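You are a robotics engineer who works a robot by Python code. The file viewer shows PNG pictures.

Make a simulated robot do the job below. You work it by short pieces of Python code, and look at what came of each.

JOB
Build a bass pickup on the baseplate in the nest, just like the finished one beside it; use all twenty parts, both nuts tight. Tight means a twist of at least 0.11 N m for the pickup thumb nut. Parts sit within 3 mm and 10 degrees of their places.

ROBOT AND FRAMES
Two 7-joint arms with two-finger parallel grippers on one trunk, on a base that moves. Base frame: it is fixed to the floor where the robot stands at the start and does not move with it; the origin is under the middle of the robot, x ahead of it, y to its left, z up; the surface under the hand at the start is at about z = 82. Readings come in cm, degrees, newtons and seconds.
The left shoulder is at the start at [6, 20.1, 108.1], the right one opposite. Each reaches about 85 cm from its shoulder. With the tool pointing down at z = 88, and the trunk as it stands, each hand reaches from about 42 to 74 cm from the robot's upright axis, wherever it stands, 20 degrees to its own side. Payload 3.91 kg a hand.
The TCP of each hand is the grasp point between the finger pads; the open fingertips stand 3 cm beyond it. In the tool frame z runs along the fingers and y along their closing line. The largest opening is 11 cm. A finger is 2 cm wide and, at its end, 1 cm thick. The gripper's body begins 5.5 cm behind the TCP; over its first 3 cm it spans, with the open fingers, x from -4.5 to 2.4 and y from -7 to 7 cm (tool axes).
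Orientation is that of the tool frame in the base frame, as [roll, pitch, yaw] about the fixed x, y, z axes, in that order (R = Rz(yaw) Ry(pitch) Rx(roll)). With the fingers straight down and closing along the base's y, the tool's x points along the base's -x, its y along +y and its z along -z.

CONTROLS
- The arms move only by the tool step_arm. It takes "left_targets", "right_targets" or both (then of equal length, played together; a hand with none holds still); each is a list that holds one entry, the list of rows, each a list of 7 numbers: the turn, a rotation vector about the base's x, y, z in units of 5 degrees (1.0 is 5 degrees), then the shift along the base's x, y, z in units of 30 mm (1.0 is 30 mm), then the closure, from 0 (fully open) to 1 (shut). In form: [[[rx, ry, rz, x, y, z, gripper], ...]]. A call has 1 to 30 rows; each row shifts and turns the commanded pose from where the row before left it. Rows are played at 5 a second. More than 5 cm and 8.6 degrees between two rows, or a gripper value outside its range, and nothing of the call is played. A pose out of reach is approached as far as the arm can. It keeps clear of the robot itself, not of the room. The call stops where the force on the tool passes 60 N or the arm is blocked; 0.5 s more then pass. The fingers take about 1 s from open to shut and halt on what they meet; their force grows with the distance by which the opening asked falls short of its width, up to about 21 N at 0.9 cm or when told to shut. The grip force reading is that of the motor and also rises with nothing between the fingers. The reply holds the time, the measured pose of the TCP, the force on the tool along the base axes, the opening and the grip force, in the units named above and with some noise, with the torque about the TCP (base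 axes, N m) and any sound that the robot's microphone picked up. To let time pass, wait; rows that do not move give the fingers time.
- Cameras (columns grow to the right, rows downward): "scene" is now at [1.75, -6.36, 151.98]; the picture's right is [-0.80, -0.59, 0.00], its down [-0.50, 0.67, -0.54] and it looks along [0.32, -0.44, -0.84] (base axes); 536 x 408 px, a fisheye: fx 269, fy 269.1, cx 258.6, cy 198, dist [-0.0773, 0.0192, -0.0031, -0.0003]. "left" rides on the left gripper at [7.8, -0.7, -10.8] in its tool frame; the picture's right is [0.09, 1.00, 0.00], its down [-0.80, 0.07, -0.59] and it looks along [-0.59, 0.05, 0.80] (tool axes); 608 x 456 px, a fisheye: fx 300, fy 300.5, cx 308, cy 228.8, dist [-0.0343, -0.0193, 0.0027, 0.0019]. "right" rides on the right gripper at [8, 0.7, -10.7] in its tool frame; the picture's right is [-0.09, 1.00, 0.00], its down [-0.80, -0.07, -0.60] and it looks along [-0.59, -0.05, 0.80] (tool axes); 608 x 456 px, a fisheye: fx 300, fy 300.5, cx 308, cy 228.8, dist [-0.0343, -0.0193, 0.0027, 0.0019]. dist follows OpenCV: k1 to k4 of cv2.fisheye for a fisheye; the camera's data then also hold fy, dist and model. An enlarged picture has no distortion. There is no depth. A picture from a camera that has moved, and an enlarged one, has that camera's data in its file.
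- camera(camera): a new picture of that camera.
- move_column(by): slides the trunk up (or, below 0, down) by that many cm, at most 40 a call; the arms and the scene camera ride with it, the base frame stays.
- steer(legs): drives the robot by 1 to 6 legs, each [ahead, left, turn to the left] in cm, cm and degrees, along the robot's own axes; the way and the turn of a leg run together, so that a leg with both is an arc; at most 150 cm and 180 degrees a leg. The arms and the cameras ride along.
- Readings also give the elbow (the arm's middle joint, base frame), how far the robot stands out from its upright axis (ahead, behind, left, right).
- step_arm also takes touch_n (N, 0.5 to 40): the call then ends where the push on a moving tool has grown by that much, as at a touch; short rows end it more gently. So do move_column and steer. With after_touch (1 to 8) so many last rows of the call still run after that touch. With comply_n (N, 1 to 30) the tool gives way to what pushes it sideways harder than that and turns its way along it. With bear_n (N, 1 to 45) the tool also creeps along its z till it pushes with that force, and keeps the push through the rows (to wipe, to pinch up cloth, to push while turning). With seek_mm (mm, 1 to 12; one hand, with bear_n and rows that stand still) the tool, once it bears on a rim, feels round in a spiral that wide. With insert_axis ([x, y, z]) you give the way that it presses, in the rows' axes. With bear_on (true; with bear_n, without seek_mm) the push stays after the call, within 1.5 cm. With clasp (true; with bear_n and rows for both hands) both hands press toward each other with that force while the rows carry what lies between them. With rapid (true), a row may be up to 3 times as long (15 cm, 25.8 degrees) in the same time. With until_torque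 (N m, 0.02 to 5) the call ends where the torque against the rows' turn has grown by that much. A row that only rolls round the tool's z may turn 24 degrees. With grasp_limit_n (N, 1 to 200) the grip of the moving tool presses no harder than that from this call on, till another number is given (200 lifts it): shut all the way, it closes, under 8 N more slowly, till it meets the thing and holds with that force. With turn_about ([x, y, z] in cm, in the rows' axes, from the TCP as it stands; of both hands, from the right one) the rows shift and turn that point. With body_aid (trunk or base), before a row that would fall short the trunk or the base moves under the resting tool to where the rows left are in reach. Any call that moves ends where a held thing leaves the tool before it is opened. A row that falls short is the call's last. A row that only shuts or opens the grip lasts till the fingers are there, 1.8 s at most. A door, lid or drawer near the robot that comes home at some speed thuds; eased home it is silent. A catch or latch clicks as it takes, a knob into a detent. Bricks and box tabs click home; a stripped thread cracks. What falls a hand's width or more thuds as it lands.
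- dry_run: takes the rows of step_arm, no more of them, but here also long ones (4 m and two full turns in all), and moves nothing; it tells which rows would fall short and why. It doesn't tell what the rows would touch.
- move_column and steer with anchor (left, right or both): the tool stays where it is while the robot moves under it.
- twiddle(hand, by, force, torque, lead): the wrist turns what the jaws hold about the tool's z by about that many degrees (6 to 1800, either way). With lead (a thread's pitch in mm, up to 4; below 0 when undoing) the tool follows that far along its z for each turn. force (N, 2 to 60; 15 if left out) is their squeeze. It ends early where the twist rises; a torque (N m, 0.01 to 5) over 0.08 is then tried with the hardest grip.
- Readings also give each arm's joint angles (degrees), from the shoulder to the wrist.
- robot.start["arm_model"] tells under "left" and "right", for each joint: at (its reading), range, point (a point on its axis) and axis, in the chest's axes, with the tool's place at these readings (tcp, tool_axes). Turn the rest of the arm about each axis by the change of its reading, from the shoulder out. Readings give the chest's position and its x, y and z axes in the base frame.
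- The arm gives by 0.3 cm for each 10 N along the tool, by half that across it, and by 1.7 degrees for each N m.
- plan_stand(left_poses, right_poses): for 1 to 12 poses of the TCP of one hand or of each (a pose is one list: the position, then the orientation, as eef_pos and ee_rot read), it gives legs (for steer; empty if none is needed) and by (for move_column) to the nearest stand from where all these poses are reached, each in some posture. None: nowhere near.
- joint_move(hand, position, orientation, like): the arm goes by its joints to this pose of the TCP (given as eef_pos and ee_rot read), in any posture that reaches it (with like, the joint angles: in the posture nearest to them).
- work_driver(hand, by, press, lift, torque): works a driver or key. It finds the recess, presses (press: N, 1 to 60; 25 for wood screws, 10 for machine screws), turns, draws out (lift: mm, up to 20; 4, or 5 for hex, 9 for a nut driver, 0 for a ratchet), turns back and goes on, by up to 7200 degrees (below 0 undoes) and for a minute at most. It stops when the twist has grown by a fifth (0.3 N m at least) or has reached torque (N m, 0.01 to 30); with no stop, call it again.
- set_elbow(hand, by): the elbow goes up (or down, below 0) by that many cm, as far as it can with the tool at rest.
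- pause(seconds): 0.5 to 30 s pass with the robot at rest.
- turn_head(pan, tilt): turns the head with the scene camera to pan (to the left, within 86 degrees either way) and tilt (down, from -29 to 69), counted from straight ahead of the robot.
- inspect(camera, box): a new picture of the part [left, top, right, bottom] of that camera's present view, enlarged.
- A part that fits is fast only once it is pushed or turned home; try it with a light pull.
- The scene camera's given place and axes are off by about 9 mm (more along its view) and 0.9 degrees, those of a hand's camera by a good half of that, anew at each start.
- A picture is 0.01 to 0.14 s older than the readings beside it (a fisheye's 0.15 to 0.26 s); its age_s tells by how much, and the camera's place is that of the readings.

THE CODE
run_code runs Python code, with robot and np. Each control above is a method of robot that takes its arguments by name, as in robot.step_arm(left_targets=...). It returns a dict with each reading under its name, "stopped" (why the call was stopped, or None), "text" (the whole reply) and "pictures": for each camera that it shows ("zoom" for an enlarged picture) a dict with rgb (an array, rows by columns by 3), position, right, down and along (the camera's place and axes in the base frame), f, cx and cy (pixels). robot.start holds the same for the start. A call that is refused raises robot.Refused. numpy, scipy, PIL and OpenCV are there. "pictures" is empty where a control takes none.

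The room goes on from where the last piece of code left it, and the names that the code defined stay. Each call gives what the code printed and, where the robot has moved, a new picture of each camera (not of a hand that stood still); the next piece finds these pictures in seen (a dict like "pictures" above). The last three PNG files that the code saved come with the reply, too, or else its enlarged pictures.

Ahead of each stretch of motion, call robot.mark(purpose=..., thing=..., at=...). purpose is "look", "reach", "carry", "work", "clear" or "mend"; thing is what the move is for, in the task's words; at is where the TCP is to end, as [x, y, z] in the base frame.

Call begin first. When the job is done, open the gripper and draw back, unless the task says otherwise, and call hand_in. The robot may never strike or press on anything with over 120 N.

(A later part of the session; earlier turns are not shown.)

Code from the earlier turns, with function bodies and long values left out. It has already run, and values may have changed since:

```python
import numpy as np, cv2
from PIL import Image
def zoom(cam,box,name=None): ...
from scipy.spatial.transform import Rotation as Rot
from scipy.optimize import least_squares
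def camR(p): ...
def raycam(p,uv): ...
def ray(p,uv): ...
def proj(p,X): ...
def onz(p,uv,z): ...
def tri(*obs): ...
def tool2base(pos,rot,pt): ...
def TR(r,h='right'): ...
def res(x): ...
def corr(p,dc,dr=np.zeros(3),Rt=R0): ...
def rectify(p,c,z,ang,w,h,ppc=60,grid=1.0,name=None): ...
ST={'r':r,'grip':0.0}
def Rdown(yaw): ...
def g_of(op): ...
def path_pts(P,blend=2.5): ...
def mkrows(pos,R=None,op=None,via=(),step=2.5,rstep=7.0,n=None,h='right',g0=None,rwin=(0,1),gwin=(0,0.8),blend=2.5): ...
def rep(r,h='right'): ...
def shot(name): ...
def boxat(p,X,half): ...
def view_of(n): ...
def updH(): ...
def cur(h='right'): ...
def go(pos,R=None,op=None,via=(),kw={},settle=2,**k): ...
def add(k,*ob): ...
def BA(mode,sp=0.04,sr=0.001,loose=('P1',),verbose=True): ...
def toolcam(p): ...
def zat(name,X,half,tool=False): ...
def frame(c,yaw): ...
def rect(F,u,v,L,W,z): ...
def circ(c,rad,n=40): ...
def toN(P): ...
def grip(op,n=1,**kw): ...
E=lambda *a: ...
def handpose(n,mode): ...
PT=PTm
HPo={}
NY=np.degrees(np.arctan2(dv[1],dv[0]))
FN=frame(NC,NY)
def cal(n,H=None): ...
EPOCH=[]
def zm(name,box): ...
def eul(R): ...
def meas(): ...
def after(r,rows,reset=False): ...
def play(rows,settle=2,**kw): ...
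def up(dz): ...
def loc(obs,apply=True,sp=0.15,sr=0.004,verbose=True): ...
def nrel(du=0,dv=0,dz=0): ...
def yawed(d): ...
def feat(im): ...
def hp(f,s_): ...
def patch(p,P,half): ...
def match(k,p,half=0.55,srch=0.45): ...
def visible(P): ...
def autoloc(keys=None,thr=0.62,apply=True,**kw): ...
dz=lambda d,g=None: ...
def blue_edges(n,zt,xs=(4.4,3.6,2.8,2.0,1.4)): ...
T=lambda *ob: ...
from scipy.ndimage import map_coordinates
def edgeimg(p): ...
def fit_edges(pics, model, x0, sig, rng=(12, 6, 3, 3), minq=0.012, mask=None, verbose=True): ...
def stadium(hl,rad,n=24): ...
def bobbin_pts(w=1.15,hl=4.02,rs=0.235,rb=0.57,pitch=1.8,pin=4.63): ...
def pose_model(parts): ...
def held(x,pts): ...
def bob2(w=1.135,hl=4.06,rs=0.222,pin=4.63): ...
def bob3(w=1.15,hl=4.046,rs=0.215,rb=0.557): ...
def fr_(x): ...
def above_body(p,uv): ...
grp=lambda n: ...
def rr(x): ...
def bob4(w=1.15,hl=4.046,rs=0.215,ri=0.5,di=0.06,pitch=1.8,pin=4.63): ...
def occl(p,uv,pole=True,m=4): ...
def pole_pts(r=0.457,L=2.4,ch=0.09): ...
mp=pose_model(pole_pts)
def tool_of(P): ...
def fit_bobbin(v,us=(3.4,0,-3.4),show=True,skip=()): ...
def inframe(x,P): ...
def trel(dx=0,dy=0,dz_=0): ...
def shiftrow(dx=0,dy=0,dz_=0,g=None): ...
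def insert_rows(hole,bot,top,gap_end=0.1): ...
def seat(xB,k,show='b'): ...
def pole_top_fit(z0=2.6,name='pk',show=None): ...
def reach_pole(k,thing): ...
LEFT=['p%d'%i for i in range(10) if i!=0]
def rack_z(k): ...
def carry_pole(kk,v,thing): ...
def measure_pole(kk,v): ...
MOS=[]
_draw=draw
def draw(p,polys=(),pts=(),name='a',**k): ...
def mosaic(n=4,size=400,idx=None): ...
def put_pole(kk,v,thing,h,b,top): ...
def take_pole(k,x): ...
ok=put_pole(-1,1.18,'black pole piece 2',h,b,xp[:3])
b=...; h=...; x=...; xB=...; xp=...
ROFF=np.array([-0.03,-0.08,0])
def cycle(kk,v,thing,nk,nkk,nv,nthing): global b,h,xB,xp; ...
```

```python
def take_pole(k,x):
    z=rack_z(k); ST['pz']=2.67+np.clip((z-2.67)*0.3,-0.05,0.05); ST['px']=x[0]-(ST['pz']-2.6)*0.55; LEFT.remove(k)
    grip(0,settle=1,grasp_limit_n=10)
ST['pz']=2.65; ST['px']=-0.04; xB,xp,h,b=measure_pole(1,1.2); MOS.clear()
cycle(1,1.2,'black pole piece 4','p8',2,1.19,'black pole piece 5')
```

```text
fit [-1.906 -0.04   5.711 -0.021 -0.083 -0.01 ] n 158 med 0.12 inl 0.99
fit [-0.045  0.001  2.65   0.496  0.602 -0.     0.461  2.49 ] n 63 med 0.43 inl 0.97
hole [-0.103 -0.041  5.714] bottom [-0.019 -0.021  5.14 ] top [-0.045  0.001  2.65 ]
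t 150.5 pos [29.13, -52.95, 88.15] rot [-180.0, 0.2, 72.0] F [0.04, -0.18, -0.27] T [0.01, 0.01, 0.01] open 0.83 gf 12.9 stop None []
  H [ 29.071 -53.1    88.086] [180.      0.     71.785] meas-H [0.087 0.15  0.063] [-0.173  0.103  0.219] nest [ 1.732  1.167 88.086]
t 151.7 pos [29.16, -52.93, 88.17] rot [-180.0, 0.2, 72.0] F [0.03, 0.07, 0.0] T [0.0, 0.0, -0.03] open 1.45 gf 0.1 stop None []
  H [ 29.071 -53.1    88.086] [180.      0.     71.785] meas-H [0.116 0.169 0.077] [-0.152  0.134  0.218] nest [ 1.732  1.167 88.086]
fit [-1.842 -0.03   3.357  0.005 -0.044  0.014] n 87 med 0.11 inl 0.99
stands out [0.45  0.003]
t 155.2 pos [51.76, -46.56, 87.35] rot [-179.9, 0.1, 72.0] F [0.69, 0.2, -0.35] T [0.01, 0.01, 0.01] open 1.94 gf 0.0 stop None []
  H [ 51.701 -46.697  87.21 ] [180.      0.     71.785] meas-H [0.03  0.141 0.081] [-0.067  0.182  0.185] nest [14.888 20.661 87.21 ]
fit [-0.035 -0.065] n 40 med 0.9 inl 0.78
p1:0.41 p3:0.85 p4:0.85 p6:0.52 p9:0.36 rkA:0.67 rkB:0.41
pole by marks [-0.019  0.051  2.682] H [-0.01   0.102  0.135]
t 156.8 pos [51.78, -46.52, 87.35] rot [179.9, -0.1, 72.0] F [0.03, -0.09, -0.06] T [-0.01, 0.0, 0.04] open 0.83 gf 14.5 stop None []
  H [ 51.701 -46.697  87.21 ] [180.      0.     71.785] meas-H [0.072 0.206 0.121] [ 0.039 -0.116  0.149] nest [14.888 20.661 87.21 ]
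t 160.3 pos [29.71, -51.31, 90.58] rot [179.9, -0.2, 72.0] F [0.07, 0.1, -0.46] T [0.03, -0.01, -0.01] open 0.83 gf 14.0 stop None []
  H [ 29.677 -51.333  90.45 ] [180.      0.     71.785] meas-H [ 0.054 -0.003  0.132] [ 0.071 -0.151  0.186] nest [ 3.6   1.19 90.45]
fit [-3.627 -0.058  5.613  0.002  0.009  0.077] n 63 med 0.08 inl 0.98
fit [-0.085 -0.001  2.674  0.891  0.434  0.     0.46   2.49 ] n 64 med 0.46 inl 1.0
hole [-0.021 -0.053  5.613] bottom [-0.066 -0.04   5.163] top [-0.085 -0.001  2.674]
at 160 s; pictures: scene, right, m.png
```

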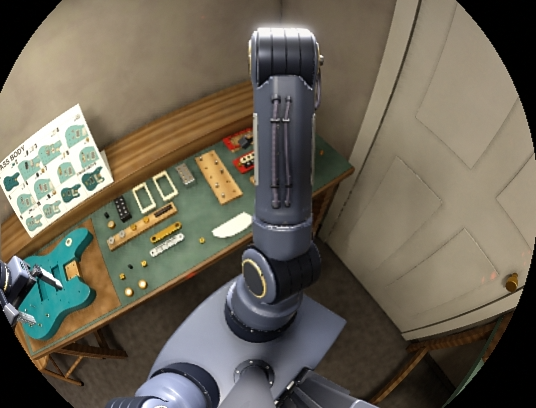

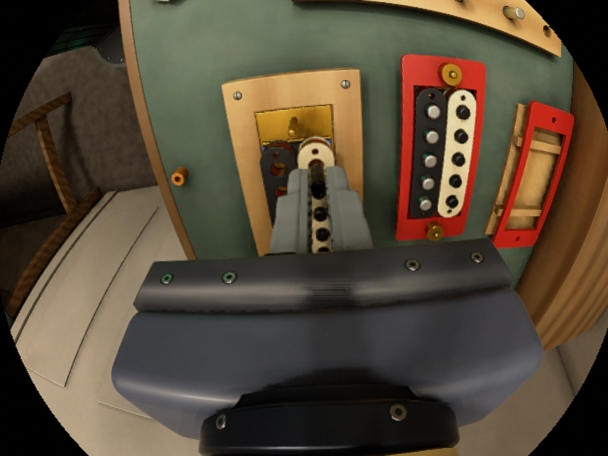

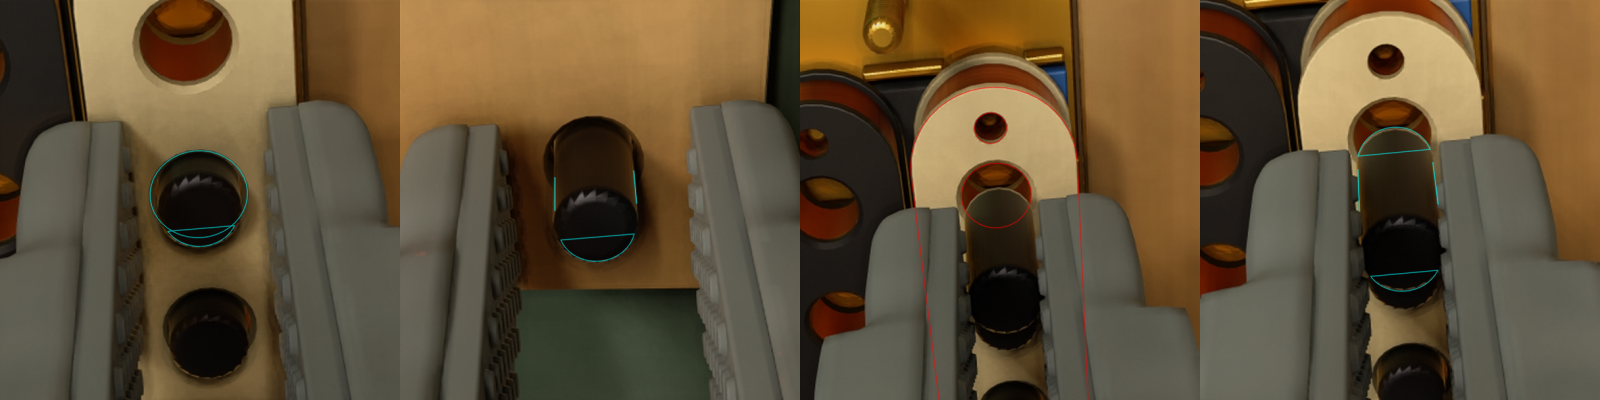

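```python
h=np.array([-0.045,-0.053,5.66])
cycle(2,1.19,'black pole piece 5','p1',-2,-1.23,'silver pole piece 1')
```

```text
t 162.9 pos [29.75, -51.04, 88.4] rot [-180.0, -0.1, 71.9] F [-0.59, -0.73, -0.13] T [-0.05, 0.04, 0.04] open 0.83 gf 14.3 stop None []
  H [ 29.653 -51.291  88.14 ] [180.      0.     71.785] meas-H [0.129 0.153 0.184] [ 0.057 -0.006  0.148] nest [ 3.632  1.154 88.14 ]
t 163.9 pos [29.75, -51.13, 88.27] rot [-179.9, 0.0, 72.1] F [-0.28, 0.01, 0.17] T [0.01, -0.02, -0.01] open 1.43 gf 0.0 stop None []
  H [ 29.653 -51.291  88.14 ] [180.      0.     71.785] meas-H [0.08  0.1   0.093] [0.041 0.07  0.268] nest [ 3.632  1.154 88.14 ]
fit [-3.655  0.001  3.345  0.001 -0.032 -0.027] n 14 med 0.07 inl 1.0
stands out [ 0.494 -0.032]
t 166.8 pos [36.64, -35.89, 87.42] rot [-179.9, 0.0, 72.1] F [0.22, 0.22, 0.4] T [0.01, -0.01, -0.01] open 1.93 gf 0.1 stop None []
  H [ 36.54  -36.118  87.21 ] [180.      0.     71.785] meas-H [0.077 0.257 0.136] [0.008 0.054 0.245] nest [20.197  2.953 87.21 ]
fit [ 0.002 -0.071] n 39 med 0.83 inl 0.67
p3:0.81 p9:0.69 rkA:0.65 rkB:0.82
pole by marks [ 0.203 -0.056  2.678] H [ 0.02  -0.122  0.136]
t 168.2 pos [36.62, -35.85, 87.51] rot [-179.9, 0.2, 71.9] F [-0.14, -0.1, -0.14] T [-0.02, -0.04, -0.02] open 0.87 gf 13.9 stop None []
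  H [ 36.54  -36.118  87.21 ] [180.      0.     71.785] meas-H [0.101 0.206 0.169] [-0.168  0.122  0.072] nest [20.197  2.953 87.21 ]
t 171.9 pos [25.33, -57.28, 90.5] rot [-179.9, 0.1, 72.0] F [0.41, 0.39, -0.51] T [0.01, 0.02, -0.01] open 0.86 gf 13.5 stop None []
  H [ 25.128 -57.416  90.45 ] [180.      0.     71.785] meas-H [0.2   0.139 0.026] [-0.096  0.115  0.184] nest [-3.6  -1.23 90.45]
fit [ 3.713 -0.035  4.729  0.007  7.446 -0.281] n 316 med 0.69 inl 0.86
fit [-0.06   0.008  2.672  1.979 -1.11  -0.     0.474  2.49 ] n 60 med 0.09 inl 0.98
hole [ 0.138 -0.017  5.197] bottom [-0.108 -0.078  5.16 ] top [-0.06   0.008  2.672]
at 172 s; pictures: scene, right, m.png
```

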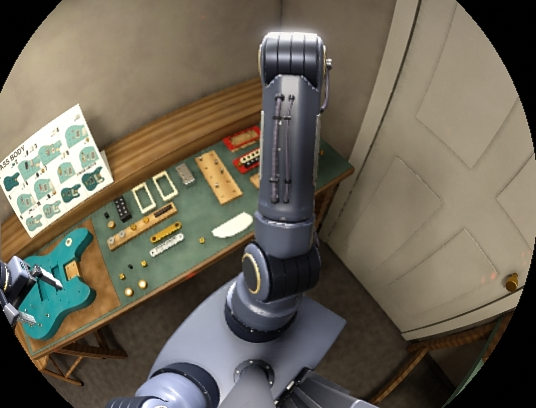

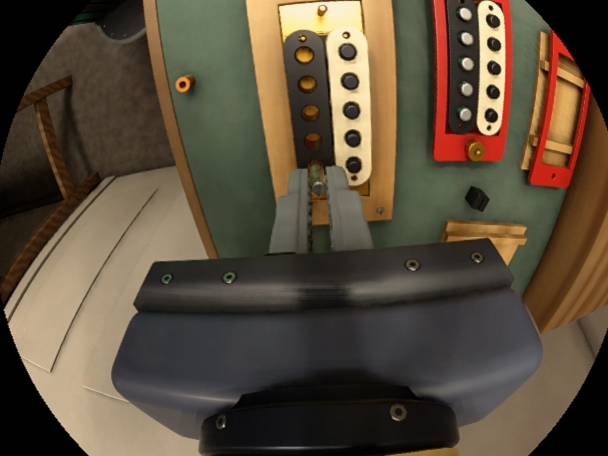

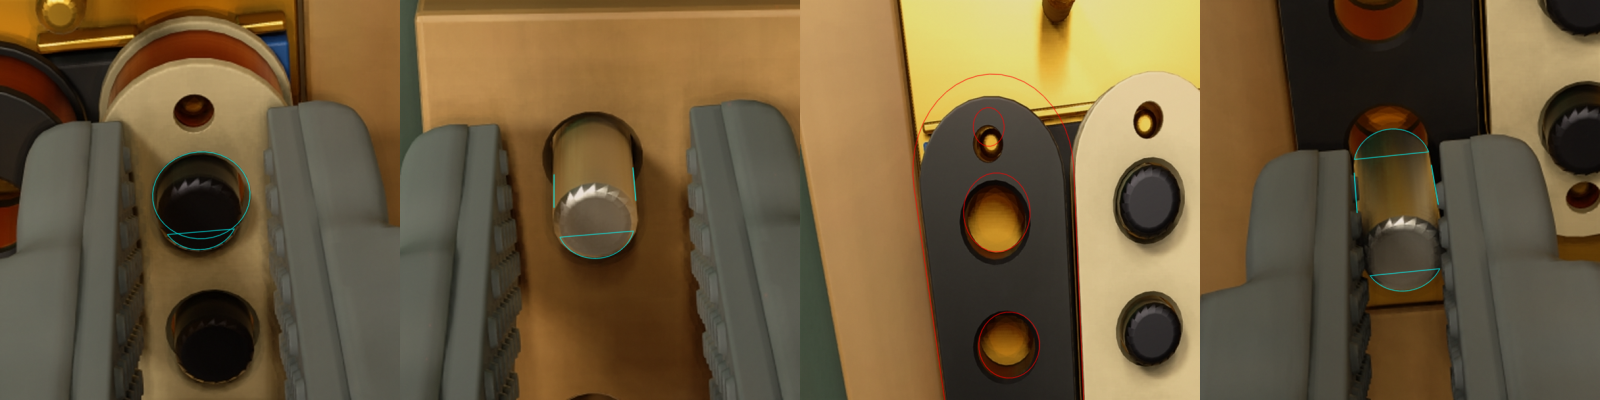

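```python
def fit_edges(pics,model,x0,sig,rng=(12,6,3,3),minq=0.012,mask=None,verbose=True):
    x=np.array(x0,float); x0=np.array(x0,float); sig=np.array(sig,float); EI=[edgeimg(p) for p in pics]
    for R_ in rng:
        data=[]
        for p,ei in zip(pics,EI):
            UV=[proj(p,C) for C in model(x)]
            tan=np.vstack([np.gradient(u,axis=0) for u in UV]); uv=np.vstack(UV)
            nrm=np.c_[-tan[:,1],tan[:,0]]; nrm/=np.linalg.norm(nrm,axis=1,keepdims=True)+1e-9
            ok=(uv>R_+2).all(1)&(uv<p['rgb'].shape[0]-R_-3).all(1)
            if mask is not None: ok&=mask(p,uv)
            idx=np.where(ok)[0]
            if not len(idx): continue
            s_=np.arange(-R_-1,R_+1.01,0.25); S=uv[idx,None,:]+s_[None,:,None]*nrm[idx,None,:]
            prof=np.stack([map_coordinates(ei[...,c],[S[...,1],S[...,0]],order=1) for c in range(3)],-1)
            g=np.linalg.norm(prof[:,4:]-prof[:,:-4],axis=2); sm=s_[2:-2]
            j=(g*np.exp(-0.5*(sm/(R_*1.0))**2)).argmax(1); q=g[np.arange(len(j)),j]; good=(q>minq)&(j>0)&(j<len(sm)-1)
            data.append((p,idx[good],(uv[idx]+sm[j,None]*nrm[idx])[good],nrm[idx][good]))
        def dres(y):
            M=np.vstack(model(y)); return np.concatenate([((proj(p,M[i])-t)*n).sum(1) for p,i,t,n in data])
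        for sc in (R_/2+1,R_/4+1,1.2):
            w=1/np.sqrt(1+(dres(x)/sc)**2)/2
            x=least_squares(lambda y:np.r_[dres(y)*w,(y-x0)/sig],x,x_scale=sig,max_nfev=8).x
    e=dres(x)
    if verbose: print('fit',x,'n',len(e),'med',np.median(np.abs(e)).round(2),'inl',(np.abs(e)<1.5).mean().round(2))
    return x
def arc(c,r_,a0,a1,n=16):
    a=np.radians(np.linspace(a0,a1,n)); return np.array(c)+r_*np.c_[np.cos(a),np.sin(a),0*a]
def fit_bobbin(v,us=(3.4,0,-3.4),show=True,skip=()):
    names=[]
    for i,u in enumerate(us):
        if proj(cal('now'),FN([u,v,84.95]))[0][1]<270: zat('fb%d'%i,FN([u,-0.3,84.95]),52); names.append('fb%d'%i)
    pics=[toolcam(n) for n in names]
    e=eul(ST['H'][1].inv()*E(180,0,NY)); t_=np.linspace(-4,4,40)
    cre=[arc([4.046,0,0],1.15,-60,90,30),arc([-4.046,0,0],1.15,90,240,30),np.c_[t_,0*t_+1.15,0*t_],circ([4.63,0,0],.215,24),circ([-4.63,0,0],.215,24)]
    m=pose_model(cre); c=tool_of(FN([0,1.17,84.8]))+[-0.05,0,0]
    xc_=fit_edges(pics,m,[*c,*e],[.2,.2,.1,.1,.15,.4],rng=(14,8,4,2),mask=occl)
    blk=[arc([4.046,0,0],1.15,-90,20,20),np.c_[t_,0*t_-1.15,0*t_],arc([4.63,0,0],.215,-80,80,12)]+[arc([k*1.803,0,.064],.489,-75,75,20) for k in range(-2,3) if k not in skip]
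    m2=pose_model(blk)
    x=fit_edges(pics,m2,[*inframe(xc_,[0,-2.4,0]),*xc_[3:]],[.08,.08,.03,.02,.05,.3],rng=(8,5,3,2),mask=occl)
    if show:
        for p_ in (pics[0],pics[-1]): draw(p_,m2(x)+m(xc_),col=(0,255,0))
    return x
xB,xp,h,b=measure_pole(-2,-1.23); mosaic(3,520)
```

```text
fit [ 3.545  2.331  5.67   0.001 -0.016 -0.004] n 148 med 0.25 inl 1.0
fit [ 3.568 -0.113  5.615  0.001 -0.027  0.127] n 232 med 0.4 inl 0.92
fit [-0.081  0.009  2.672  1.796 -0.092 -0.     0.461  2.49 ] n 64 med 0.53 inl 0.91
hole [-0.038 -0.121  5.614] bottom [-0.085 -0.069  5.161] top [-0.081  0.009  2.672]
at 172 s; pictures: m.png
```

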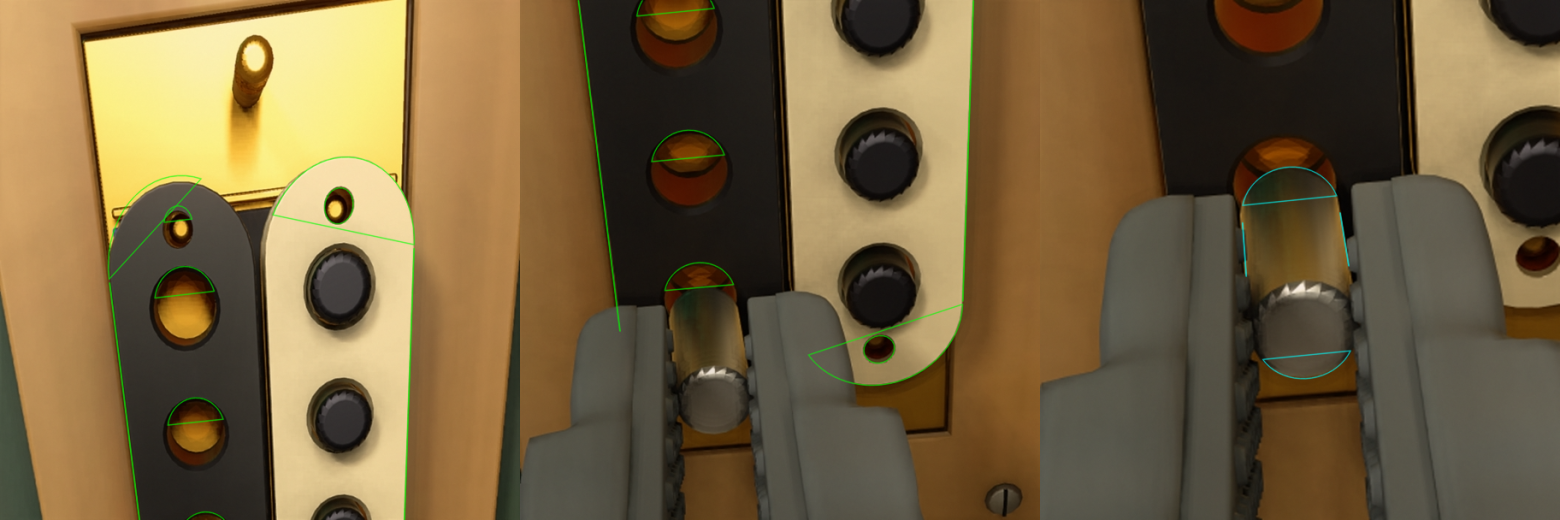

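```python
zat('z1',FN([4,-1.2,84.9]),32); zat('z2',FN([-2.3,-1.2,84.9]),32)
full=pose_model(bob4(1.15,4.046,.215,.489,.064,1.803)+[circ([k*1.803,0,0],.553) for k in range(-2,3)])
for n in('z1','z2'):
    p=dict(toolcam(n)); p['rgb']=(255*(p['rgb']/255.)**0.55).astype(np.uint8); draw(p,full(xB),col=(0,255,0))
mosaic(2,608)
```

```text
at 172 s; pictures: m.png
```

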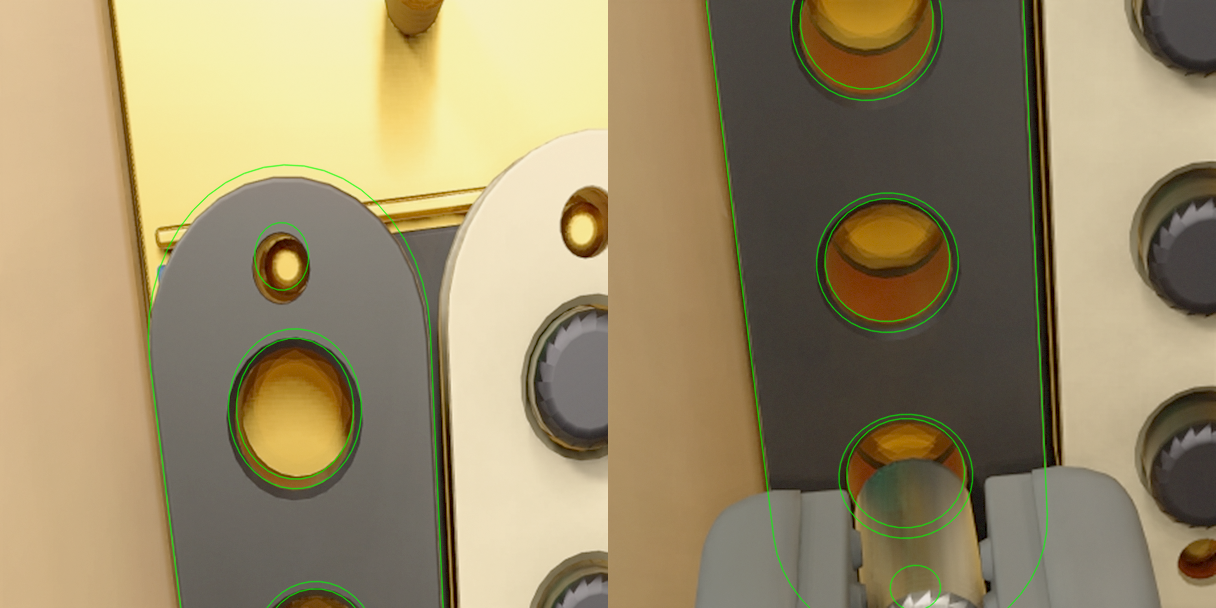

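```python
def fit_bobbin(v,us=(3.4,0,-3.4),show=True,skip=()):
    names=[]
    for i,u in enumerate(us):
        if proj(cal('now'),FN([u,v,84.95]))[0][1]<270: zat('fb%d'%i,FN([u,-0.3,84.95]),52); names.append('fb%d'%i)
    pics=[toolcam(n) for n in names]
    e=eul(ST['H'][1].inv()*E(180,0,NY)); t_=np.linspace(-4,4,40)
    cre=[arc([4.046,0,0],1.15,-60,90,30),arc([-4.046,0,0],1.15,90,240,30),np.c_[t_,0*t_+1.15,0*t_],circ([4.63,0,0],.215,24),circ([-4.63,0,0],.215,24)]
    m=pose_model(cre); c=tool_of(FN([0,1.17,84.8]))+[-0.05,0,0]
    xc_=fit_edges(pics,m,[*c,*e],[.2,.2,.1,.1,.15,.4],rng=(14,8,4,2),mask=occl)
    blk=[arc([4.046,0,0],1.15,-90,40,30),np.c_[t_,0*t_-1.15,0*t_],circ([4.63,0,0],.215,24)]+[arc([k*1.803,0,0],.553,100,260,20) for k in range(-2,3) if k not in skip]
    m2=pose_model(blk)
    x=fit_edges(pics,m2,[*inframe(xc_,[-0.055,-2.43,0]),*xc_[3:]],[.05,.05,.01,.02,.03,.3],rng=(4,3,2),mask=occl,minq=0.006)
    if show:
        for p_ in (pics[0],pics[-1]):
            p_=dict(p_); p_['rgb']=(255*(p_['rgb']/255.)**0.55).astype(np.uint8); draw(p_,m2(x)+m(xc_),col=(0,160,0))
    return x
xB,xp,h,b=measure_pole(-2,-1.23); MOS.clear()
for n in('z1','z2'):
    p=dict(toolcam(n)); p['rgb']=(255*(p['rgb']/255.)**0.55).astype(np.uint8); draw(p,full(xB),col=(0,255,0))
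mosaic(2,608)
```

```text
fit [ 3.545  2.331  5.669  0.001 -0.015 -0.003] n 148 med 0.24 inl 1.0
fit [ 3.485 -0.116  5.659  0.001 -0.017  0.029] n 283 med 0.26 inl 0.97
fit [-0.08   0.009  2.672  1.808 -0.126 -0.     0.461  2.49 ] n 64 med 0.54 inl 0.89
hole [-0.121 -0.118  5.658] bottom [-0.086 -0.07   5.161] top [-0.08   0.009  2.672]
at 172 s; pictures: m.png
```

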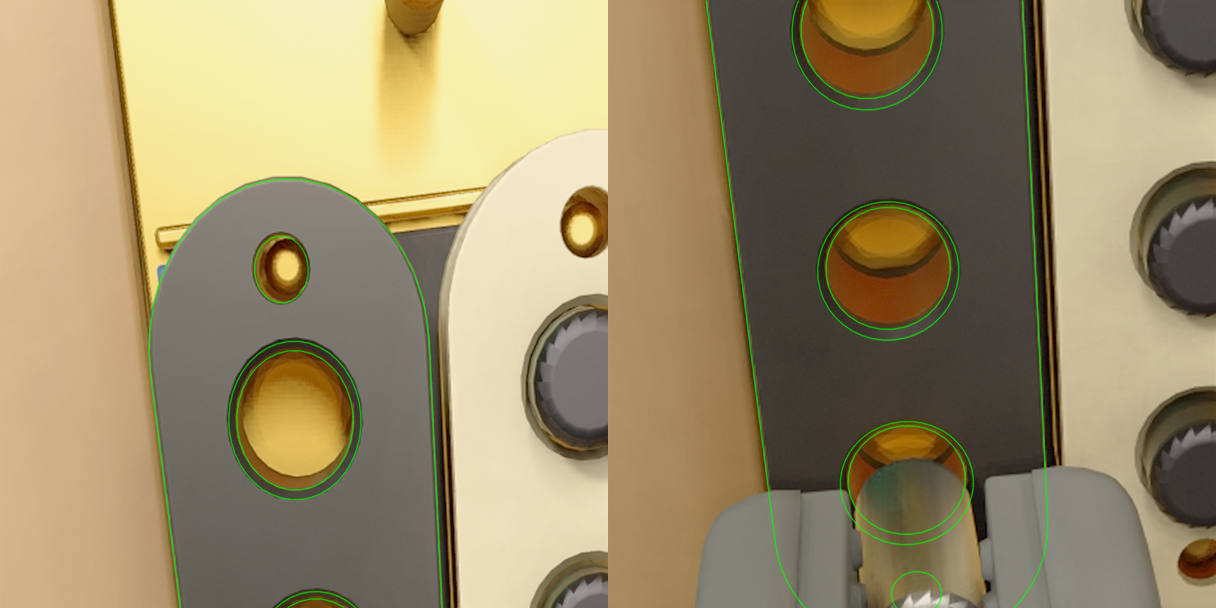

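```python
def put_pole(kk,v,thing,h,b,top):
    r=play(insert_rows(h,b,top),settle=2,touch_n=7)
    if r['stopped']: zat('q4',[0,0,3],40,tool=True); draw(toolcam('q4')); return False
    robot.mark(purpose='clear',thing=thing,at=up(2).tolist())
    grip(1.33,settle=2)
    xB=fit_bobbin(v,show=False,skip=[j for j in range(-2,kk+1)]); return 0.35<seat(xB,kk)<0.68
ROFF=ROFF+np.array([-0.055,0.02,0])
cycle(-2,-1.23,'silver pole piece 1','p3',-1,-1.3,'silver pole piece 2')
```

```text
t 174.5 pos [25.2, -57.12, 88.4] rot [-179.9, 0.1, 72.0] F [-0.09, 0.46, -0.64] T [0.01, 0.0, 0.02] open 0.86 gf 14.0 stop None []
  (pose taken from readings; command was [ 25.025 -57.422  88.142] )
  H [ 25.218 -57.241  88.404] [-179.897    0.144   72.017] meas-H [0. 0. 0.] [0. 0. 0.] nest [-3.405 -1.199 88.404]
t 175.5 pos [25.24, -57.34, 88.36] rot [-179.8, 0.1, 72.0] F [0.13, 0.14, -0.05] T [0.03, 0.03, 0.02] open 1.31 gf 0.1 stop None []
  H [ 25.218 -57.241  88.404] [-179.897    0.144   72.017] meas-H [ 0.021 -0.108 -0.076] [ 0.069  0.063 -0.044] nest [-3.405 -1.199 88.404]
fit [ 3.449  2.392  3.593 -0.103  0.146 -0.104] n 95 med 0.24 inl 0.94
fit [ 3.418 -0.079  3.6   -0.103  0.145 -0.095] n 193 med 0.62 inl 0.82
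stands out [ 0.57  -0.001]
t 179.4 pos [40.71, -37.75, 87.2] rot [179.7, 0.0, 71.9] F [0.01, 0.25, 0.4] T [-0.04, 0.02, 0.02] open 2.01 gf 0.2 stop None []
  H [ 40.632 -37.805  87.21 ] [180.      0.     71.785] meas-H [-0.01   0.13  -0.011] [-0.135 -0.272  0.029] nest [19.874  7.368 87.21 ]
fit [0.068 0.054] n 39 med 1.32 inl 0.51
p9:0.56 rkA:0.58 rkB:0.80
too few marks
t 180.8 pos [40.7, -37.7, 87.23] rot [179.8, 0.0, 71.9] F [0.1, -0.19, 0.14] T [-0.04, -0.01, -0.02] open 0.81 gf 12.7 stop None []
  H [ 40.632 -37.805  87.21 ] [180.      0.     71.785] meas-H [-0.018  0.044 -0.028] [-0.108 -0.141  0.088] nest [19.874  7.368 87.21 ]
t 184.5 pos [25.7, -55.73, 90.32] rot [179.8, -0.1, 71.9] F [0.18, -0.01, -0.51] T [0.02, -0.04, 0.0] open 0.81 gf 12.8 stop None []
  H [ 25.624 -55.684  90.45 ] [180.      0.     71.785] meas-H [ 0.058 -0.094 -0.085] [-0.062 -0.117  0.122] nest [-1.8  -1.3  90.45]
fit [ 1.932  2.42   5.508 -0.001 -0.053 -0.184] n 140 med 0.25 inl 1.0
fit [ 1.849 -0.024  5.503 -0.001 -0.055 -0.141] n 230 med 0.33 inl 0.95
fit [ 0.078 -0.016  2.654 -0.504 -0.471  0.     0.463  2.49 ] n 63 med 0.54 inl 0.84
hole [ 0.046 -0.02   5.501] bottom [0.057 0.006 5.144] top [ 0.078 -0.016  2.654]
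at 185 s; pictures: scene, right, m.png
```

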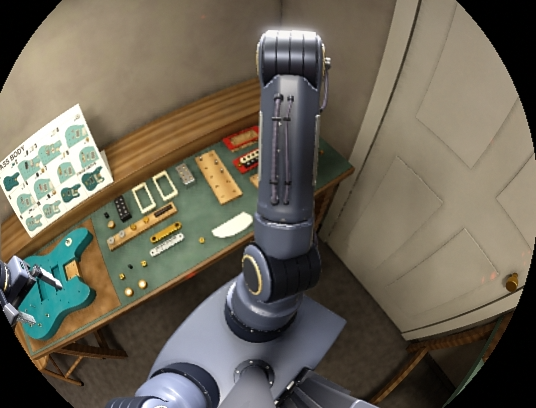

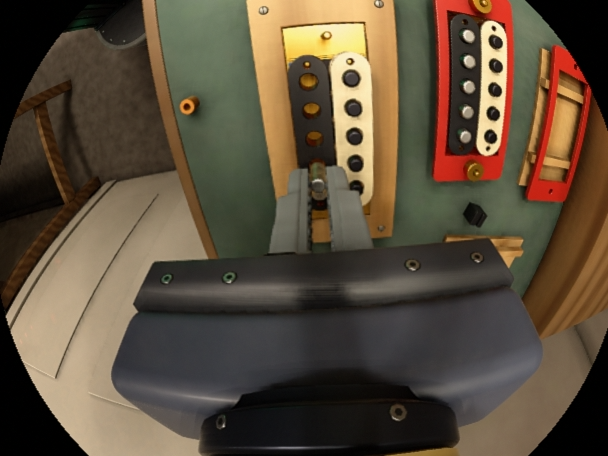

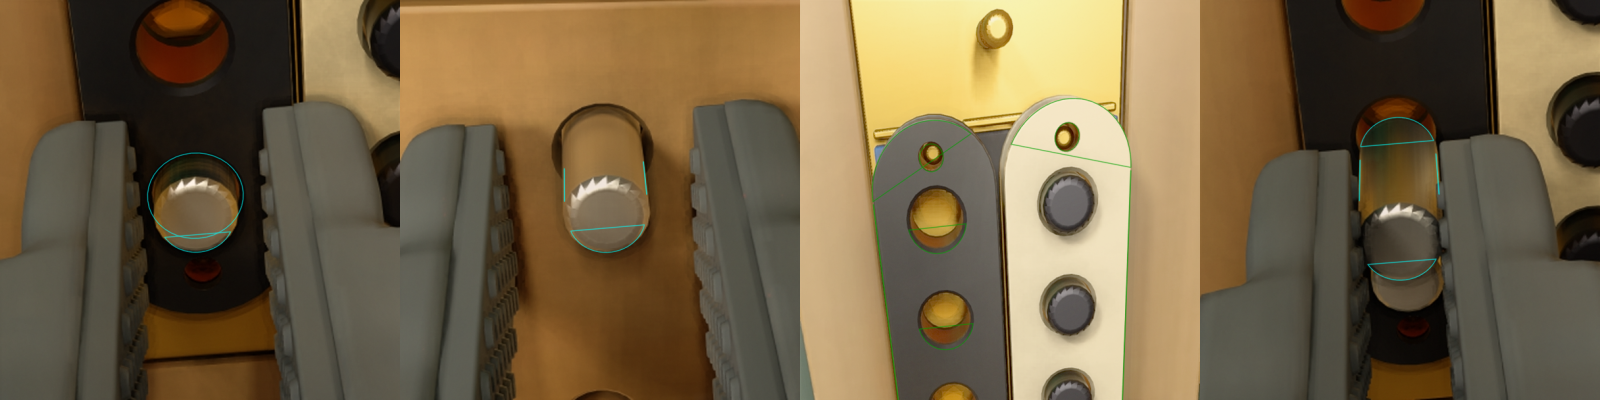

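```python
def after(r,rows,reset=False):
    ST['r']=r; rep(r); EPOCH.clear()
    t,R=ST['H']
    for w in rows:
        t=t+np.array(w[3:6])*3; R=Rot.from_rotvec(np.radians(np.array(w[:3])*5))*R
    tm,Rm=meas()
    if reset or r['stopped'] or np.linalg.norm(tm-t-[.07,.11,.12])>0.55:
        print('  (pose taken from readings; command was',t,')'); t,R=tm-[.07,.11,.12],Rm
    ST['H']=(t,R); HPo['now']=ST['H']
    print('  H',t,eul(R),'meas-H',tm-t,np.degrees((Rm*R.inv()).as_rotvec()),'nest',toN(t))
ST['H']=(nrel(-0.15,-0.05,-0.17),ST['H'][1]); HPo['now']=ST['H']
ST['pz']=2.50; ST['px']=0.16; xB,xp,h,b=measure_pole(-1,-1.23); MOS.clear()
def take_pole(k,x):
    ST['pz']=2.67; ST['px']=x[0]-(ST['pz']-2.6)*0.55; LEFT.remove(k)
    grip(0,settle=1,grasp_limit_n=10)
cycle(-1,-1.23,'silver pole piece 2','p4',0,-1.3,'silver pole piece 3')
```

```text
fit [ 1.933  2.413  5.482  0.002 -0.025 -0.099] n 139 med 0.24 inl 1.0
fit [ 1.856 -0.023  5.477  0.002 -0.025 -0.127] n 231 med 0.26 inl 0.98
fit [ 0.171 -0.011  2.499 -0.557 -1.09   0.     0.463  2.49 ] n 62 med 0.52 inl 0.92
hole [ 0.053 -0.019  5.476] bottom [0.124 0.013 4.989] top [ 0.171 -0.011  2.499]
t 187.1 pos [25.46, -55.85, 88.19] rot [179.8, 0.1, 71.9] F [0.42, -0.2, -0.34] T [-0.03, -0.01, 0.02] open 0.81 gf 12.7 stop None []
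  H [ 25.482 -55.9    88.154] [180.      0.     71.785] meas-H [ 0.098  0.063 -0.007] [-0.157 -0.15   0.097] nest [-2.049 -1.367 88.154]
t 188.4 pos [25.43, -55.9, 88.2] rot [179.9, 0.1, 71.9] F [-0.06, 0.08, -0.02] T [0.0, 0.0, -0.01] open 1.34 gf 0.1 stop None []
  H [ 25.482 -55.9    88.154] [180.      0.     71.785] meas-H [0.067 0.016 0.002] [-0.123 -0.07   0.1  ] nest [-2.049 -1.367 88.154]
fit [ 2.064  2.503  3.388  0.002 -0.017 -0.163] n 128 med 0.24 inl 1.0
fit [ 2.002  0.047  3.387  0.002 -0.019 -0.178] n 203 med 0.42 inl 0.96
stands out [ 0.604 -0.003]
t 191.9 pos [43.42, -42.98, 87.38] rot [179.8, -0.4, 71.9] F [0.2, 0.11, 0.41] T [0.01, -0.01, 0.04] open 1.93 gf 0.2 stop None []
  H [ 43.29  -43.219  87.21 ] [180.      0.     71.785] meas-H [0.118 0.174 0.184] [ 0.231 -0.287  0.025] nest [15.562 11.584 87.21 ]
fit [ 0.105 -0.034] n 39 med 0.86 inl 0.77
t 193.5 pos [43.4, -42.98, 87.35] rot [179.7, 0.0, 71.8] F [0.02, 0.19, -0.22] T [-0.02, 0.02, 0.04] open 0.82 gf 14.3 stop None []
  H [ 43.29  -43.219  87.21 ] [180.      0.     71.785] meas-H [0.112 0.139 0.12 ] [-0.102 -0.279  0.001] nest [15.562 11.584 87.21 ]
t 196.8 pos [26.15, -53.86, 90.58] rot [179.8, -0.1, 71.8] F [0.32, -0.04, -0.2] T [-0.01, 0.03, 0.01] open 0.82 gf 13.2 stop None []
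  H [ 26.186 -53.974  90.45 ] [180.      0.     71.785] meas-H [-0.035  0.038  0.129] [-0.03  -0.241  0.044] nest [-0.   -1.3  90.45]
fit [ 0.019  2.529  5.729  0.003 -0.014 -0.252] n 141 med 0.24 inl 0.99
fit [-0.044  0.064  5.727  0.004 -0.014 -0.036] n 176 med 0.31 inl 0.99
fit [-0.    -0.015  2.669  0.809 -0.251 -0.     0.462  2.49 ] n 64 med 0.62 inl 0.89
hole [-0.044  0.064  5.727] bottom [-0.011 -0.05   5.159] top [-0.    -0.015  2.669]
at 197 s; pictures: scene, right, m.png
```

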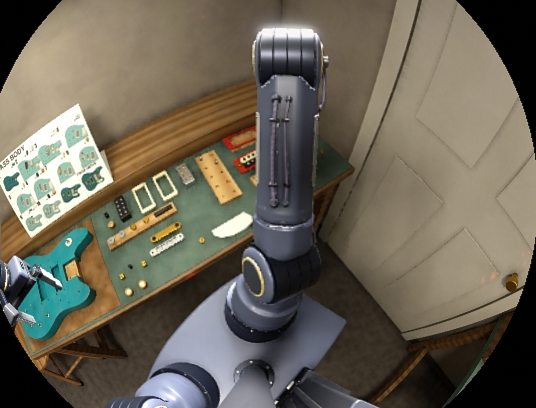

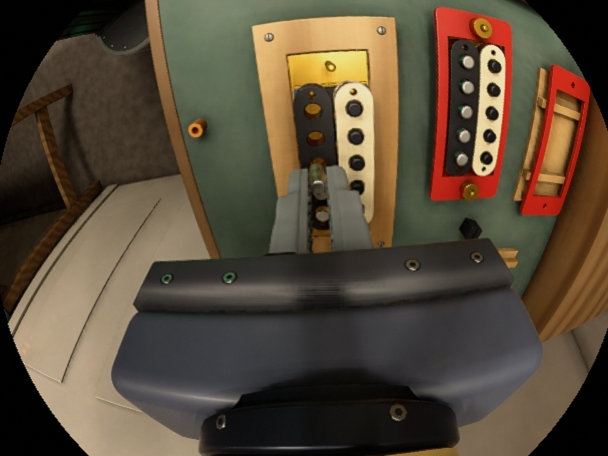

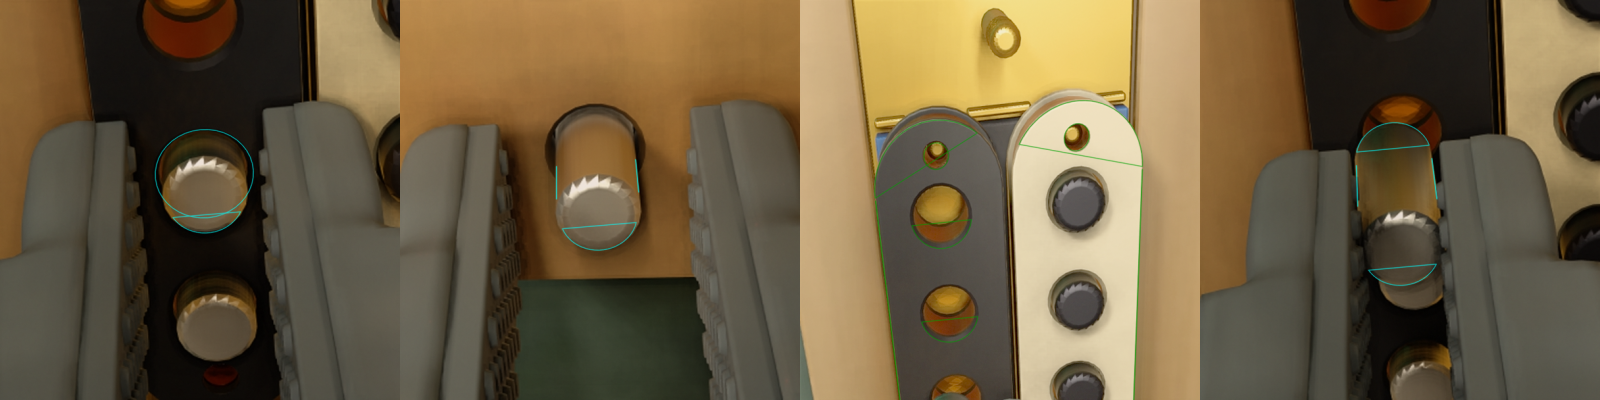

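```python
cycle(0,-1.23,'silver pole piece 3','p6',1,-1.25,'silver pole piece 4')
```

```text
t 199.4 pos [26.31, -53.82, 88.15] rot [179.7, 0.0, 71.8] F [-0.16, -0.39, 0.35] T [-0.03, 0.01, 0.0] open 0.82 gf 14.3 stop None []
  H [ 26.262 -54.041  88.073] [180.      0.     71.785] meas-H [0.096 0.152 0.068] [-0.099 -0.238 -0.009] nest [-0.04  -1.207 88.073]
t 200.4 pos [26.31, -53.84, 88.17] rot [179.8, 0.0, 71.8] F [0.19, -0.12, 0.23] T [0.0, 0.02, 0.01] open 1.35 gf 0.0 stop None []
  H [ 26.262 -54.041  88.073] [180.      0.     71.785] meas-H [0.094 0.136 0.088] [-0.065 -0.155 -0.009] nest [-0.04  -1.207 88.073]
fit [ 0.027  2.379  3.284 -0.001 -0.016 -0.249] n 113 med 0.26 inl 0.94
fit [ 0.005 -0.027  3.286 -0.001 -0.016 -0.175] n 132 med 0.37 inl 0.89
stands out [ 0.505 -0.015]
t 203.9 pos [47.45, -44.92, 87.23] rot [179.8, -0.3, 71.8] F [0.14, -0.2, -0.34] T [-0.01, -0.01, -0.03] open 1.93 gf 0.2 stop None []
  H [ 47.485 -44.957  87.21 ] [180.      0.     71.785] meas-H [-0.001  0.054  0.021] [ 0.154 -0.301  0.025] nest [15.223 16.113 87.21 ]
fit [0.129 0.025] n 39 med 1.16 inl 0.64
t 206.0 pos [47.46, -44.89, 87.45] rot [179.7, -0.2, 71.9] F [-0.03, -0.08, -0.08] T [0.0, 0.02, 0.0] open 0.85 gf 14.5 stop None []
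  H [ 47.485 -44.957  87.21 ] [180.      0.     71.785] meas-H [0.005 0.042 0.191] [ 0.076 -0.277  0.045] nest [15.223 16.113 87.21 ]
t 209.4 pos [26.81, -52.29, 90.62] rot [179.8, -0.2, 71.9] F [-0.34, -0.12, 0.01] T [0.01, -0.02, 0.0] open 0.85 gf 15.3 stop None []
  H [ 26.797 -52.28   90.45 ] [180.      0.     71.785] meas-H [-0.044  0.004  0.163] [ 0.115 -0.233 -0.017] nest [ 1.8  -1.25 90.45]
fit [-1.718  2.481  5.63  -0.004 -0.014 -0.341] n 122 med 0.26 inl 0.93
fit [-1.749  0.07   5.629 -0.003 -0.014 -0.279] n 116 med 0.53 inl 0.83
fit [ 0.121  0.004  2.669  0.116 -0.612  0.     0.463  2.49 ] n 63 med 0.52 inl 0.9
hole [0.054 0.061 5.63 ] bottom [ 0.094 -0.001  5.159] top [0.121 0.004 2.669]
at 209 s; pictures: scene, right, m.png
```

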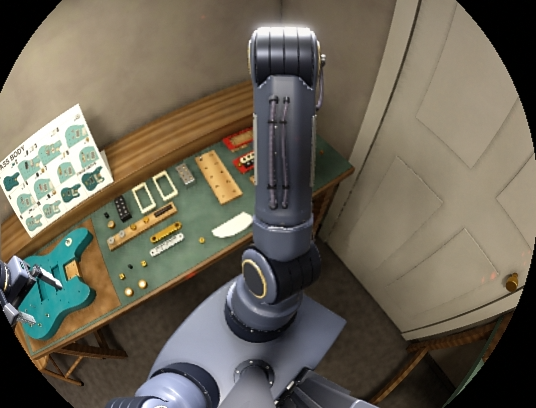

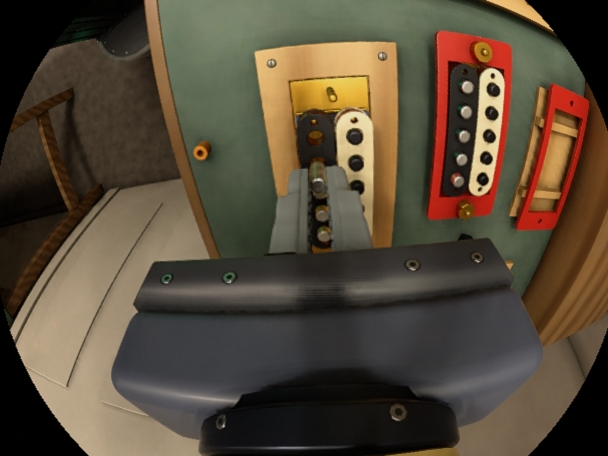

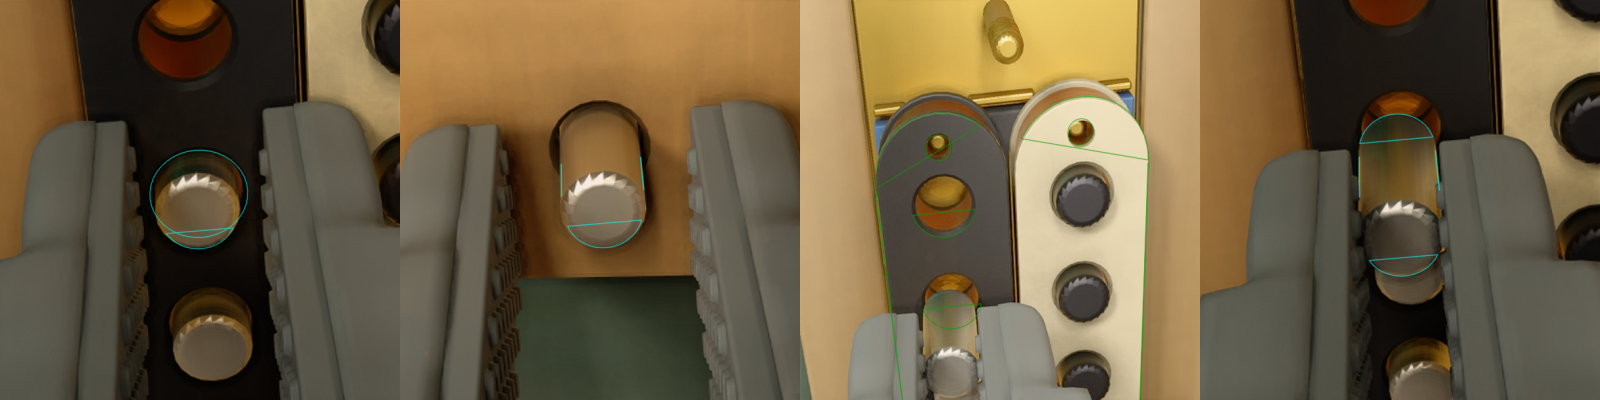

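```python
ROFF=ROFF+np.array([0.03,0.08,0])
cycle(1,-1.23,'silver pole piece 4','p9',2,-1.2,'silver pole piece 5')
```

```text
t 211.3 pos [26.82, -52.35, 89.95] rot [179.8, -0.3, 71.9] F [0.5, -0.6, -0.6] T [0.0, -0.03, -0.01] open 0.85 gf 14.9 stop stopped in row 7 (right hand): the force on the tool changed by as much as was asked; the commanded pose now lies on the row's line, as far along as the tool got []
  (pose taken from readings; command was [ 26.835 -52.351  88.17 ] )
  H [ 26.798 -52.43   89.823] [179.871  -0.197  71.866] meas-H [0.07 0.11 0.12] [0. 0. 0.] nest [ 1.658 -1.202 89.823]
at 211 s; pictures: scene, right, m.png
```

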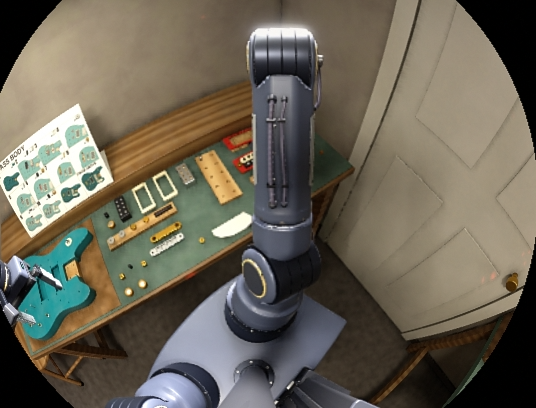

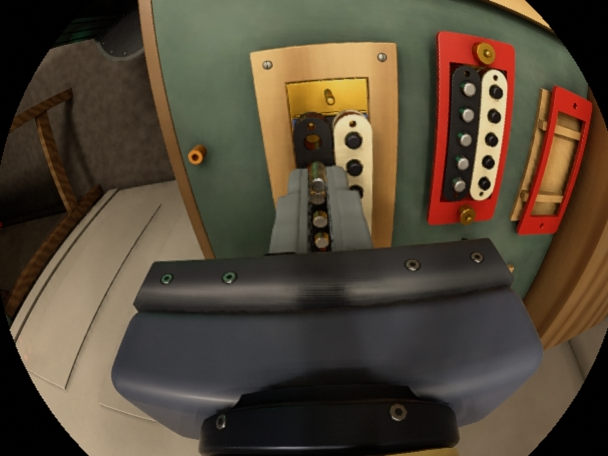

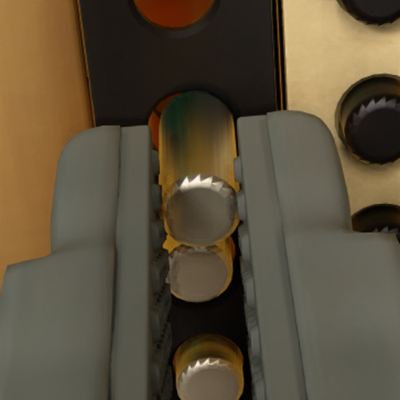

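```python
xB,xp,h,b=measure_pole(1,-1.23); MOS.clear()
p=dict(toolcam('q3')); p['rgb']=(255*(p['rgb']/255.)**0.6).astype(np.uint8); draw(p,full(xB)+mp(xp),col=(0,255,0))
p=dict(toolcam('fb0')); p['rgb']=(255*(p['rgb']/255.)**0.6).astype(np.uint8); draw(p,full(xB),col=(0,255,0))
mosaic(2,608)
```

```text
fit [-1.742  2.295  4.995  0.126 -0.208 -0.235] n 113 med 0.23 inl 0.93
fit [-1.776 -0.125  4.989  0.126 -0.207 -0.055] n 111 med 0.51 inl 0.94
fit [ 0.108  0.002  2.669  0.247 -0.334  0.     0.462  2.49 ] n 62 med 0.57 inl 0.87
hole [ 0.027 -0.127  4.996] bottom [ 0.093 -0.009  5.159] top [0.108 0.002 2.669]
at 211 s; pictures: m.png
```

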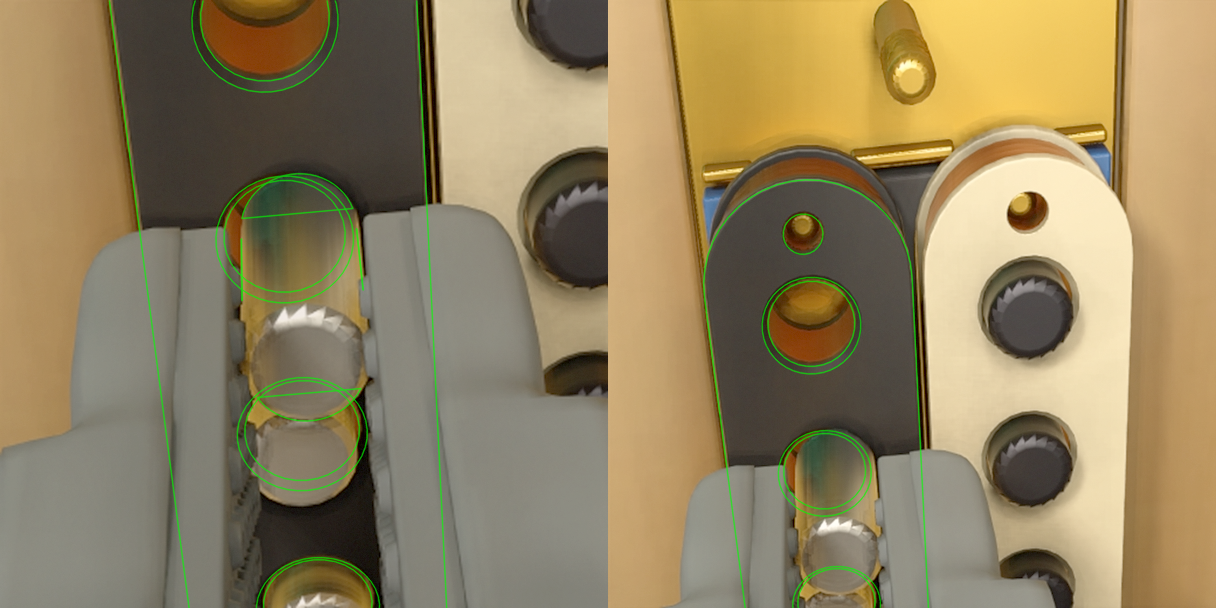

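```python
robot.mark(purpose='mend',thing='silver pole piece 4',at=FN([1.8,-1.23,88.2]).tolist())
ST['pz']=2.54; ST['px']=0.18
r=play([shiftrow(-0.03,-0.02,0.15),shiftrow(-0.1,-0.09,0.03)],settle=2)
xB,xp,h,b=measure_pole(1,-1.23); mosaic(2,500)
```

```text
t 212.1 pos [26.74, -52.39, 90.07] rot [179.8, -0.2, 71.9] F [0.09, -0.07, -0.3] T [0.02, -0.02, 0.0] open 0.85 gf 15.2 stop None []
  H [ 26.653 -52.519  90.003] [179.871  -0.197  71.866] meas-H [0.066 0.092 0.122] [-0.091 -0.053 -0.012] nest [ 1.528 -1.312 90.003]
fit [-1.585  2.414  5.178  0.125 -0.208 -0.227] n 120 med 0.26 inl 0.92
fit [-1.617 -0.014  5.171  0.125 -0.207 -0.004] n 115 med 0.67 inl 0.91
fit [ 0.192  0.005  2.539  0.231 -0.992  0.     0.462  2.49 ] n 63 med 0.5 inl 0.92
hole [ 0.186 -0.014  5.178] bottom [ 0.149 -0.005  5.029] top [0.192 0.005 2.539]
at 212 s; pictures: scene, m.png
```

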